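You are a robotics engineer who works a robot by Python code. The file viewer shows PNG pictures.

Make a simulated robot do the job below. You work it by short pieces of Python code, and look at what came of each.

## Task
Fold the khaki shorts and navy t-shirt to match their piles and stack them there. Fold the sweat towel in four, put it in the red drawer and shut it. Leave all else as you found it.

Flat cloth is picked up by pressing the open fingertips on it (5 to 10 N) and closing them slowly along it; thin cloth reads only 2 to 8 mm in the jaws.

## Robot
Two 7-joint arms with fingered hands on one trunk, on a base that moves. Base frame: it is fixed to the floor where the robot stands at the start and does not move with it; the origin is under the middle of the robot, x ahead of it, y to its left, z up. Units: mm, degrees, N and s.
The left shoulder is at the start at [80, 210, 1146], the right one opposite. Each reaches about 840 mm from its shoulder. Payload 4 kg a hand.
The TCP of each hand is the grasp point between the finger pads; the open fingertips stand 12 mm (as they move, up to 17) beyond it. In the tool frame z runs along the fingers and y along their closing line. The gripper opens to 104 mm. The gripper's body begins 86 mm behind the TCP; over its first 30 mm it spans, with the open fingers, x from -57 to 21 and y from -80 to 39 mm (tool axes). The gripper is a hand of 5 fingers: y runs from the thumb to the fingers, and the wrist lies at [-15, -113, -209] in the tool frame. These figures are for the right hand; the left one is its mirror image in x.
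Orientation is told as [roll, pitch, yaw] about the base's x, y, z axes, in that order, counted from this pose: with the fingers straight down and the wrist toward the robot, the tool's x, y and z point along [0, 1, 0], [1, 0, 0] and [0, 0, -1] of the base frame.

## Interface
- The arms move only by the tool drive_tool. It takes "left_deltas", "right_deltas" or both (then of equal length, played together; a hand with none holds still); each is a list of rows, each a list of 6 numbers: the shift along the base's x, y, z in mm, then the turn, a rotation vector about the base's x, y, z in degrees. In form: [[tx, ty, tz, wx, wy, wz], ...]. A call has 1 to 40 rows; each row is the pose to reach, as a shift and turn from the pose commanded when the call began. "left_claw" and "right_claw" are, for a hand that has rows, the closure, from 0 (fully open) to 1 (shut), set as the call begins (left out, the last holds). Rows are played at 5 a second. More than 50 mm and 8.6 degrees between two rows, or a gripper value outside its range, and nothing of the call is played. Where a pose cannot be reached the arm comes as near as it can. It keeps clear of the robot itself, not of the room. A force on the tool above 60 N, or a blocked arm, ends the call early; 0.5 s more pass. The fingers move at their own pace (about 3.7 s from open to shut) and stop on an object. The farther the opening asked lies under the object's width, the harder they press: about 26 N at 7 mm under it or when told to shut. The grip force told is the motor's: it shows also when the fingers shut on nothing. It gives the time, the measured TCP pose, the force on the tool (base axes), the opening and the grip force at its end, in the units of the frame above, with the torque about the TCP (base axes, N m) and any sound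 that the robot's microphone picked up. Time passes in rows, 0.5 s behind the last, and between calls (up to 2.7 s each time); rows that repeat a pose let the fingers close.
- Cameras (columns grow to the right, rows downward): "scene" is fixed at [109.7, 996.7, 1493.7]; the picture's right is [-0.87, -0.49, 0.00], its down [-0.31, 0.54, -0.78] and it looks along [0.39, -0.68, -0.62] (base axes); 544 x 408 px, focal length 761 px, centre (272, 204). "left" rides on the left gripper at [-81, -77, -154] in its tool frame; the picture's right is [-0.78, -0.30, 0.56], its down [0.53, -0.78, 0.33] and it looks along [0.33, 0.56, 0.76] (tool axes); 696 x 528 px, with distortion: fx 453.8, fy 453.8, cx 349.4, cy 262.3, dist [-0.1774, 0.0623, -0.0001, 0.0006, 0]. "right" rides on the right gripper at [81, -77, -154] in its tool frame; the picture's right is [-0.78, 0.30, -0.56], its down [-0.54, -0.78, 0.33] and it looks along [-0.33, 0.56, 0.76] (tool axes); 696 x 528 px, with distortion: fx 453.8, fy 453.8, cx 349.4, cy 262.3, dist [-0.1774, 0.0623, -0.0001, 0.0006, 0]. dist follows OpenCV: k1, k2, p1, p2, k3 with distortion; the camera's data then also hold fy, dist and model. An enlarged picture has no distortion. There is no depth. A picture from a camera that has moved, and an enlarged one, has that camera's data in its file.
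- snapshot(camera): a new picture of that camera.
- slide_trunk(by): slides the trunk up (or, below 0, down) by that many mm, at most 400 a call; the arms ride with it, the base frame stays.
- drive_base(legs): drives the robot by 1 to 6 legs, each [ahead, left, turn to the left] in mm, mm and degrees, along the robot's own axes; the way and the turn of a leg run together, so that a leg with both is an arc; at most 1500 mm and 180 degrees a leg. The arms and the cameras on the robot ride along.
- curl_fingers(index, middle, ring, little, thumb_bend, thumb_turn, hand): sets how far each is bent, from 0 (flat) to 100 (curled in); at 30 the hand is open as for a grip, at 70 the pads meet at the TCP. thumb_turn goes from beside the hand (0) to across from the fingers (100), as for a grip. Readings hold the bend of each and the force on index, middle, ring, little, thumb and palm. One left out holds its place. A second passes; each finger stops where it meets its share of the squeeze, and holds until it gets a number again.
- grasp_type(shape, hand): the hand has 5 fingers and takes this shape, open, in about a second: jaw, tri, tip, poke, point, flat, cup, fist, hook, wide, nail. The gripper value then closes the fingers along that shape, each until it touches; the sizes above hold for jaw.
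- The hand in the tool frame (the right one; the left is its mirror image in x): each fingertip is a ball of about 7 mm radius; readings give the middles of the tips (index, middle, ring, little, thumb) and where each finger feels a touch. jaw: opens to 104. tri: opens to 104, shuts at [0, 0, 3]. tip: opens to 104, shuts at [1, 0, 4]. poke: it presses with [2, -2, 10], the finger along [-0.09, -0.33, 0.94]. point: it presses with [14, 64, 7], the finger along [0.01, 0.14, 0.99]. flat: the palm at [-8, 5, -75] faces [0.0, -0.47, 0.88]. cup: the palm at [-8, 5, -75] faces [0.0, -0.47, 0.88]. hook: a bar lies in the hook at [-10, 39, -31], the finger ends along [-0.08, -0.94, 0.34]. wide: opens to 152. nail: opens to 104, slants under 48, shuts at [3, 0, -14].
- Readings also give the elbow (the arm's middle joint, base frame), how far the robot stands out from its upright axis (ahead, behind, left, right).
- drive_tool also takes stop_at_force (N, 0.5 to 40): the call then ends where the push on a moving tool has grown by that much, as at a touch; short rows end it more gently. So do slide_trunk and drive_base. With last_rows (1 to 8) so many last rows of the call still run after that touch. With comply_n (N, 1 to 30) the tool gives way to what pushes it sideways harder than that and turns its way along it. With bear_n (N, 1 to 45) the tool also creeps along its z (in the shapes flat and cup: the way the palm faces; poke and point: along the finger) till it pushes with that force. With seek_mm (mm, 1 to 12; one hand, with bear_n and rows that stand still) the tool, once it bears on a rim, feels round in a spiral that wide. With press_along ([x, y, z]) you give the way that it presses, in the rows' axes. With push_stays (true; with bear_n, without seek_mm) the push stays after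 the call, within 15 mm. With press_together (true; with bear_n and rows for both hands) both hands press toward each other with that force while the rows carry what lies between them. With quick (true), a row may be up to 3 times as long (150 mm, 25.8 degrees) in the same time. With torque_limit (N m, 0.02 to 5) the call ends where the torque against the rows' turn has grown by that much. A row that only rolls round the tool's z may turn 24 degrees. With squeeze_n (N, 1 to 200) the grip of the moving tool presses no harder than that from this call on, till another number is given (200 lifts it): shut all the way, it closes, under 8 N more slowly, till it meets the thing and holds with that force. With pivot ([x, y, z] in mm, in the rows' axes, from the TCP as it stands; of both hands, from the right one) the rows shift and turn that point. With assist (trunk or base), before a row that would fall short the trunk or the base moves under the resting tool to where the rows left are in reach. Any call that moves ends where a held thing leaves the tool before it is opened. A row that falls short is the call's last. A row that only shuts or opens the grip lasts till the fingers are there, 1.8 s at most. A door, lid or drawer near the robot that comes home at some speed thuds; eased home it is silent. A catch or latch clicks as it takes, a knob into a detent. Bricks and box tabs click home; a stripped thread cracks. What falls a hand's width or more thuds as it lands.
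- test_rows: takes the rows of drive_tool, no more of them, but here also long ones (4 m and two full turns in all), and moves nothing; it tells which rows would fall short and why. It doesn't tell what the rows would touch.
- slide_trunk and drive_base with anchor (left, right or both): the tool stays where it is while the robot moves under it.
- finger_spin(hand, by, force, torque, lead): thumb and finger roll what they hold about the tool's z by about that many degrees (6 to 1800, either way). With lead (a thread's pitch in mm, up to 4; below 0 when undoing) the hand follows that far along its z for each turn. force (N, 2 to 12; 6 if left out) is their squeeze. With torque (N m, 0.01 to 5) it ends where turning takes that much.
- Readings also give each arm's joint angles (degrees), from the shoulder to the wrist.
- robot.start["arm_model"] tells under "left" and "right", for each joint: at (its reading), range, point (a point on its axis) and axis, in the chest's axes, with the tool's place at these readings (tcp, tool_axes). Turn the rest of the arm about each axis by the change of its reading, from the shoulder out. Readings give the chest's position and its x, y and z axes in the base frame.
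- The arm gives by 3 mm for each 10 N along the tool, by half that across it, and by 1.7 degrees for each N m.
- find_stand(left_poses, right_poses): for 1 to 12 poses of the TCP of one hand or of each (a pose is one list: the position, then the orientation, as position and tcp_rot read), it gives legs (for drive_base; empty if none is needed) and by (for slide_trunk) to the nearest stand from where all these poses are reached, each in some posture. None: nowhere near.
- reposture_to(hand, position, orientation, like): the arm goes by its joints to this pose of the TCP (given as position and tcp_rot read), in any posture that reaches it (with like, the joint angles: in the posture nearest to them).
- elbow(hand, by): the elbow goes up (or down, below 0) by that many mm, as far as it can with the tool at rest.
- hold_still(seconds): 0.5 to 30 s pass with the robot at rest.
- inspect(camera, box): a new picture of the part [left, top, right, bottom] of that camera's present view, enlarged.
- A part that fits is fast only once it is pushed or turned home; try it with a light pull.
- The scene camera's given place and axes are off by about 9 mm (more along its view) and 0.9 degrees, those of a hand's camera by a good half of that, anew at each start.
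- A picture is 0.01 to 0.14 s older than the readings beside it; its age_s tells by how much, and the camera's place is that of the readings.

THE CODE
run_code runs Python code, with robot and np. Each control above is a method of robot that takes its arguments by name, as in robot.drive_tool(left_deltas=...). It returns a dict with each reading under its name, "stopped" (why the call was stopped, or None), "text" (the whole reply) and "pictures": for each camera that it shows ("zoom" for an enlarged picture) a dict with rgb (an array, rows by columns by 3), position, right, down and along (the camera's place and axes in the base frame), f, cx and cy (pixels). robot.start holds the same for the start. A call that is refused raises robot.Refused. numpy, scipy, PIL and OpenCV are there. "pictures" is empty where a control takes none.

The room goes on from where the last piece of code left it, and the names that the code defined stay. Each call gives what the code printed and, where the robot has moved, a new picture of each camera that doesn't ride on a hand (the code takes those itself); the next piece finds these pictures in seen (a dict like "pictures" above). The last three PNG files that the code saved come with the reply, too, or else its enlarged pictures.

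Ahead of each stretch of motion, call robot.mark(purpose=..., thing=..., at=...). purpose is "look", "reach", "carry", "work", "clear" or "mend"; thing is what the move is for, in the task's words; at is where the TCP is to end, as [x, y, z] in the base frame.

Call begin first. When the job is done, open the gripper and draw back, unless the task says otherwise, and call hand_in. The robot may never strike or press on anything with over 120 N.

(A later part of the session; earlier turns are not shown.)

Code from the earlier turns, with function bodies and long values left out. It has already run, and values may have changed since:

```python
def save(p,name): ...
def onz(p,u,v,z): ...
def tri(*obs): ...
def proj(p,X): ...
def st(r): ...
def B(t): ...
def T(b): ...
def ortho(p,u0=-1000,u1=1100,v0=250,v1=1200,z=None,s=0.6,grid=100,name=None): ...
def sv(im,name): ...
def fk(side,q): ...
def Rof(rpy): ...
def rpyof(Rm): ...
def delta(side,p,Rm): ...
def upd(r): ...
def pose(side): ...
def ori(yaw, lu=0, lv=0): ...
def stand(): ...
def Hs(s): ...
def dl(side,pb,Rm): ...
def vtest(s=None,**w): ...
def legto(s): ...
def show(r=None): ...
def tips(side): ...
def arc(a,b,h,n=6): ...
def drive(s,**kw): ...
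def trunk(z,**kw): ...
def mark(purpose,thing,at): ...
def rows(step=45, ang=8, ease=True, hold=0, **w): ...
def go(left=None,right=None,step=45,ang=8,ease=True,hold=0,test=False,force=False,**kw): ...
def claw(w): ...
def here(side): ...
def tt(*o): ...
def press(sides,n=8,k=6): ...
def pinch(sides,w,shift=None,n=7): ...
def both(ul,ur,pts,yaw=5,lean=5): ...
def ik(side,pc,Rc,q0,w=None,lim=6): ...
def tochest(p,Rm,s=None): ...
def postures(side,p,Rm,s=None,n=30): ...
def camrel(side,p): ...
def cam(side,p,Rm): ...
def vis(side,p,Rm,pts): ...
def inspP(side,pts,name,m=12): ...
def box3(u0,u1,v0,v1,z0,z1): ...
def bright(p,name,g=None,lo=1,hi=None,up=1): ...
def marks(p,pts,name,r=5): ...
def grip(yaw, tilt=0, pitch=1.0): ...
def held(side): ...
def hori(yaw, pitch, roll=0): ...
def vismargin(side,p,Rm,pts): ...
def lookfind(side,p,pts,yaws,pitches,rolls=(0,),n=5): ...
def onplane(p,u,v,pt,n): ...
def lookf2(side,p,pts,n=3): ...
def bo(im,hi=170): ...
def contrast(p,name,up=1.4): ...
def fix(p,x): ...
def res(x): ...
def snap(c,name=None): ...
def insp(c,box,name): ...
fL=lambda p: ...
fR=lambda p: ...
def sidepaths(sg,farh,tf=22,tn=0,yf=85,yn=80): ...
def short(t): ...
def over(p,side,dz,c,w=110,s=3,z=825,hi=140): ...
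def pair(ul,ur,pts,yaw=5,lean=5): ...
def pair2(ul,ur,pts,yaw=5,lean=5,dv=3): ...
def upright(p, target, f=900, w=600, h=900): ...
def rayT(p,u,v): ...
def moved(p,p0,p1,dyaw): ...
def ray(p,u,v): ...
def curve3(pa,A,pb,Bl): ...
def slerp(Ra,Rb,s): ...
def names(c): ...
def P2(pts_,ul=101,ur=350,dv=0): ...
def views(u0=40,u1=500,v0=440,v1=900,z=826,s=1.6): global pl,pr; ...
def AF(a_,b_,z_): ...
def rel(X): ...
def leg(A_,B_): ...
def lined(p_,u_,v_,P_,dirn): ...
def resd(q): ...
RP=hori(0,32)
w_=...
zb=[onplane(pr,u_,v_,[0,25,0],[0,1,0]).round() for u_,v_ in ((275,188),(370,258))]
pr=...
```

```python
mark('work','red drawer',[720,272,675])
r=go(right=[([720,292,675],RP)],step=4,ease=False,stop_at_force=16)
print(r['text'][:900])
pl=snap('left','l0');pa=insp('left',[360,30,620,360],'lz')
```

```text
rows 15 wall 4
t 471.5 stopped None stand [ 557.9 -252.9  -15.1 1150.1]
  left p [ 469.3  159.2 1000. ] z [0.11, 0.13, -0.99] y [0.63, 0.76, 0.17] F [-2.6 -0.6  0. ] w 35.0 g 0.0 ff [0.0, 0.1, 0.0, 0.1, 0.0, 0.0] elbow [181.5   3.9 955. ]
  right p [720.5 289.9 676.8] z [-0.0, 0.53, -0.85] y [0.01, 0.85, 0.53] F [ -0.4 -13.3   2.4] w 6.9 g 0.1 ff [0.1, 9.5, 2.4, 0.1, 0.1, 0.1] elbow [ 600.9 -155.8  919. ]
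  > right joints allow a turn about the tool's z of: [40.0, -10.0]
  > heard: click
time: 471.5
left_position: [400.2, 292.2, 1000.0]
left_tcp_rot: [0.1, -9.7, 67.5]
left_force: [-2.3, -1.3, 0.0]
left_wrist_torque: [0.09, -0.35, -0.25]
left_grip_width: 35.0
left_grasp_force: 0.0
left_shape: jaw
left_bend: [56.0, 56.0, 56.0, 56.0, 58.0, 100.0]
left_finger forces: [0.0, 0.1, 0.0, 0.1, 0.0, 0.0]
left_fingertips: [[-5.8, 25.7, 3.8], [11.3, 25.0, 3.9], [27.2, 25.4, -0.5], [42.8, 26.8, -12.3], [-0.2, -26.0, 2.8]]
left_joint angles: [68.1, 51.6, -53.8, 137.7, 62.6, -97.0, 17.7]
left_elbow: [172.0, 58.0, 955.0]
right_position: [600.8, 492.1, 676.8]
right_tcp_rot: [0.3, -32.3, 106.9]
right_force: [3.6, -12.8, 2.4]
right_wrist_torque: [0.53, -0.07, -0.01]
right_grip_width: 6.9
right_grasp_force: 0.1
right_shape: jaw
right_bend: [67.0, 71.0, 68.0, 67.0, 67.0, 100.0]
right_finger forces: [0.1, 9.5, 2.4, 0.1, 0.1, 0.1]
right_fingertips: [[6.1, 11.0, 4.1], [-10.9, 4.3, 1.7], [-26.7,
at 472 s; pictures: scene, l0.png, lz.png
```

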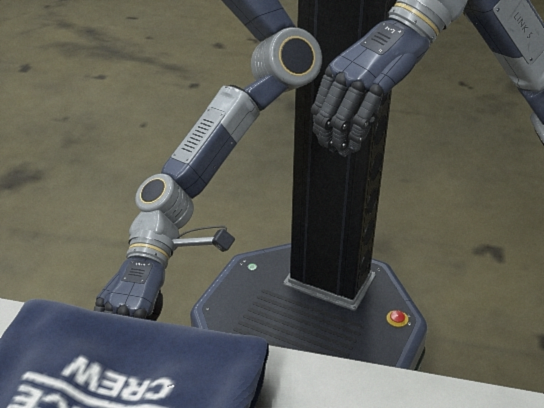

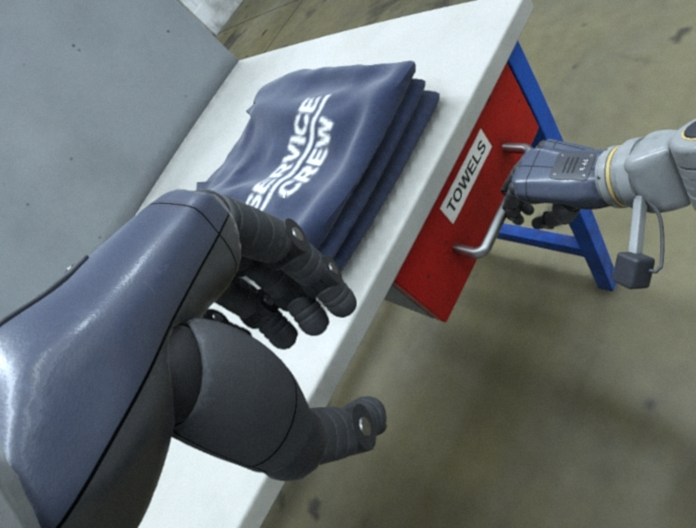

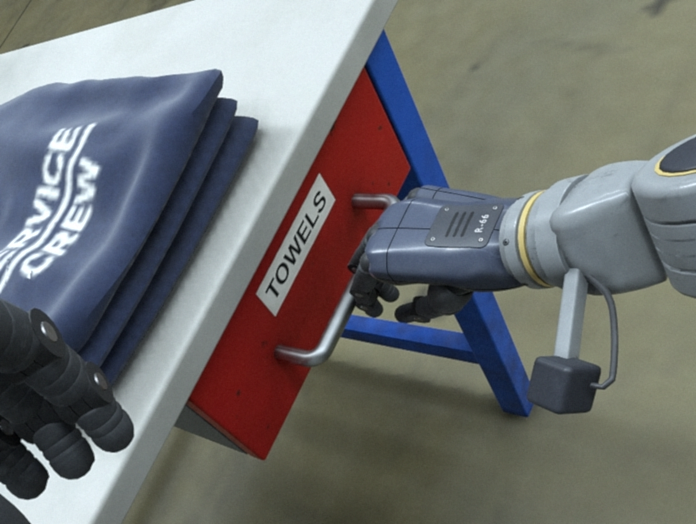

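```python
w_=dict(right=[([725,210,685],RP),([770,110,780],hori(0,30))],left=[([455,145,1005],hori(-37,11)),([440,130,1010],hori(-34,12))])
print(vtest(**w_))
mark('clear','red drawer',[770,110,780])
r=go(**w_,step=14,right_claw=0,left_claw=0)
print([l for l in r['text'].split('\n') if 'heard' in l])
pl=snap('left','l0');pr=snap('right','r0');pa=insp('left',[380,60,660,380],'lz')
```

```text
left hand would fall short: row 2 (row 2: the arm would meet the robot's body; short by 8.0 mm and 1.0 degrees; the last pose is in reach with the trunk moved by -50.0 mm; with assist the robot looks for a place from which the rows are in reach)
18 rows: left hand would fall short: row 16, 17, 18 (row 16: the arm would meet the robot's body; short by 4.0 mm and 1.0 degrees; the last pose is in reach with the trunk moved by -50.0 mm; with assist the robot looks for a place from which the rows are in reach)
Traceback (most recent call last):
  File "code173", line 4, in <module>
    r=go(**w_,step=14,right_claw=0,left_claw=0)
RuntimeError: not in reach
at 472 s; pictures: scene
```

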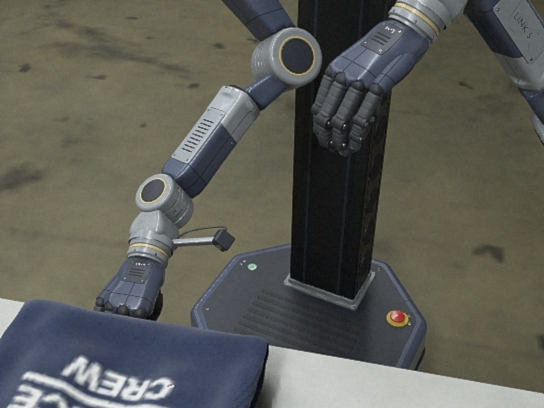

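```python
PL_=([469.6,160.1,999.8],hori(-40,10))
w_=dict(right=[([725,210,685],RP),([770,110,780],hori(0,30))],left=[PL_,PL_])
mark('clear','red drawer',[770,110,780])
r=go(**w_,step=14,right_claw=0,left_claw=0)
print([l for l in r['text'].split('\n') if 'heard' in l])
pl=snap('left','l0');pr=snap('right','r0');pa=insp('left',[360,30,620,360],'lz')
```

```text
rows 18 wall 4
t 475.5 stopped None stand [ 557.9 -252.7  -15.1 1150.1]
  left p [470.2 160.9 999.9] z [0.12, 0.13, -0.98] y [0.63, 0.76, 0.18] F [-1.2  0.7  0. ] w 97.5 g 0.1 ff [0.1, 0.1, 0.0, 0.0, 0.1, 0.0] elbow [182.1   2.7 953.1]
  right p [769.2 112.2 778.1] z [-0.0, 0.5, -0.87] y [-0.01, 0.87, 0.5] F [-0.7  0.8 -1.2] w 98.2 g 0.1 ff [0.1, 0.0, 0.0, 0.1, 0.1, 0.0] elbow [ 537.  -242.7  974. ]
  > left joints allow a turn about the tool's z of: [180.0, -80.0]
  > right joints allow a turn about the tool's z of: [30.0, -300.0]
[]
at 477 s; pictures: scene, l0.png, r0.png, lz.png
```

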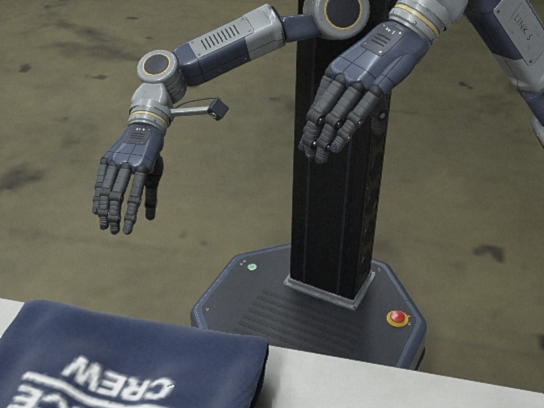

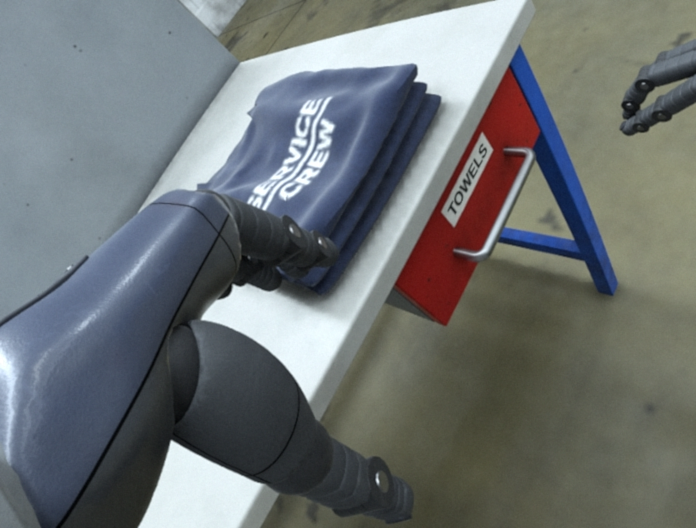

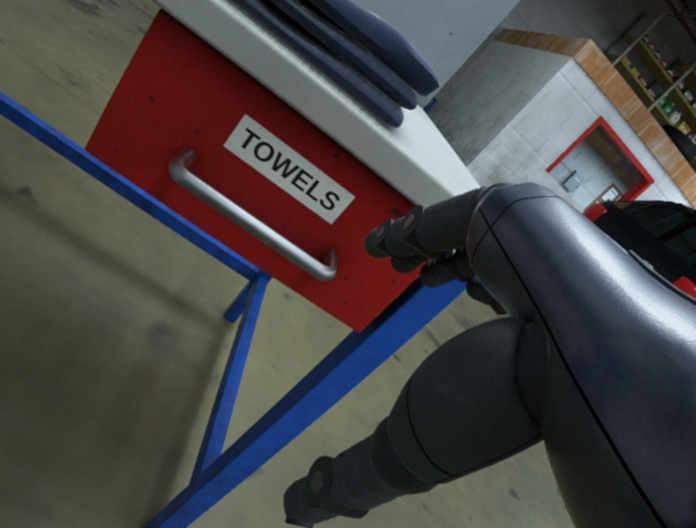

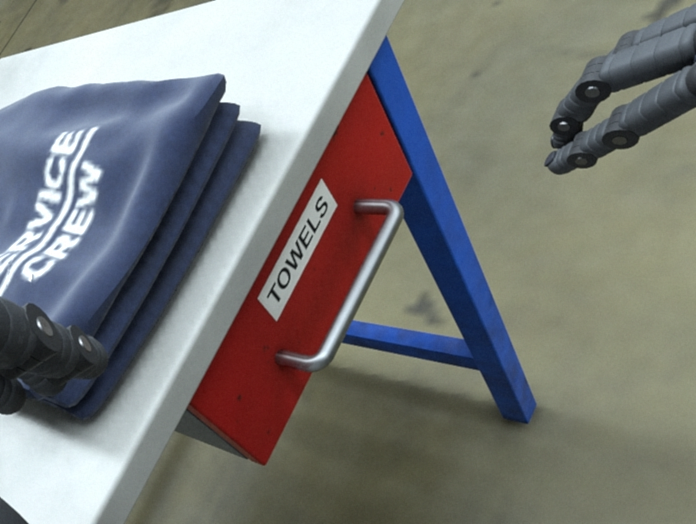

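Request:
hand_in()

```text
Handed in.
```

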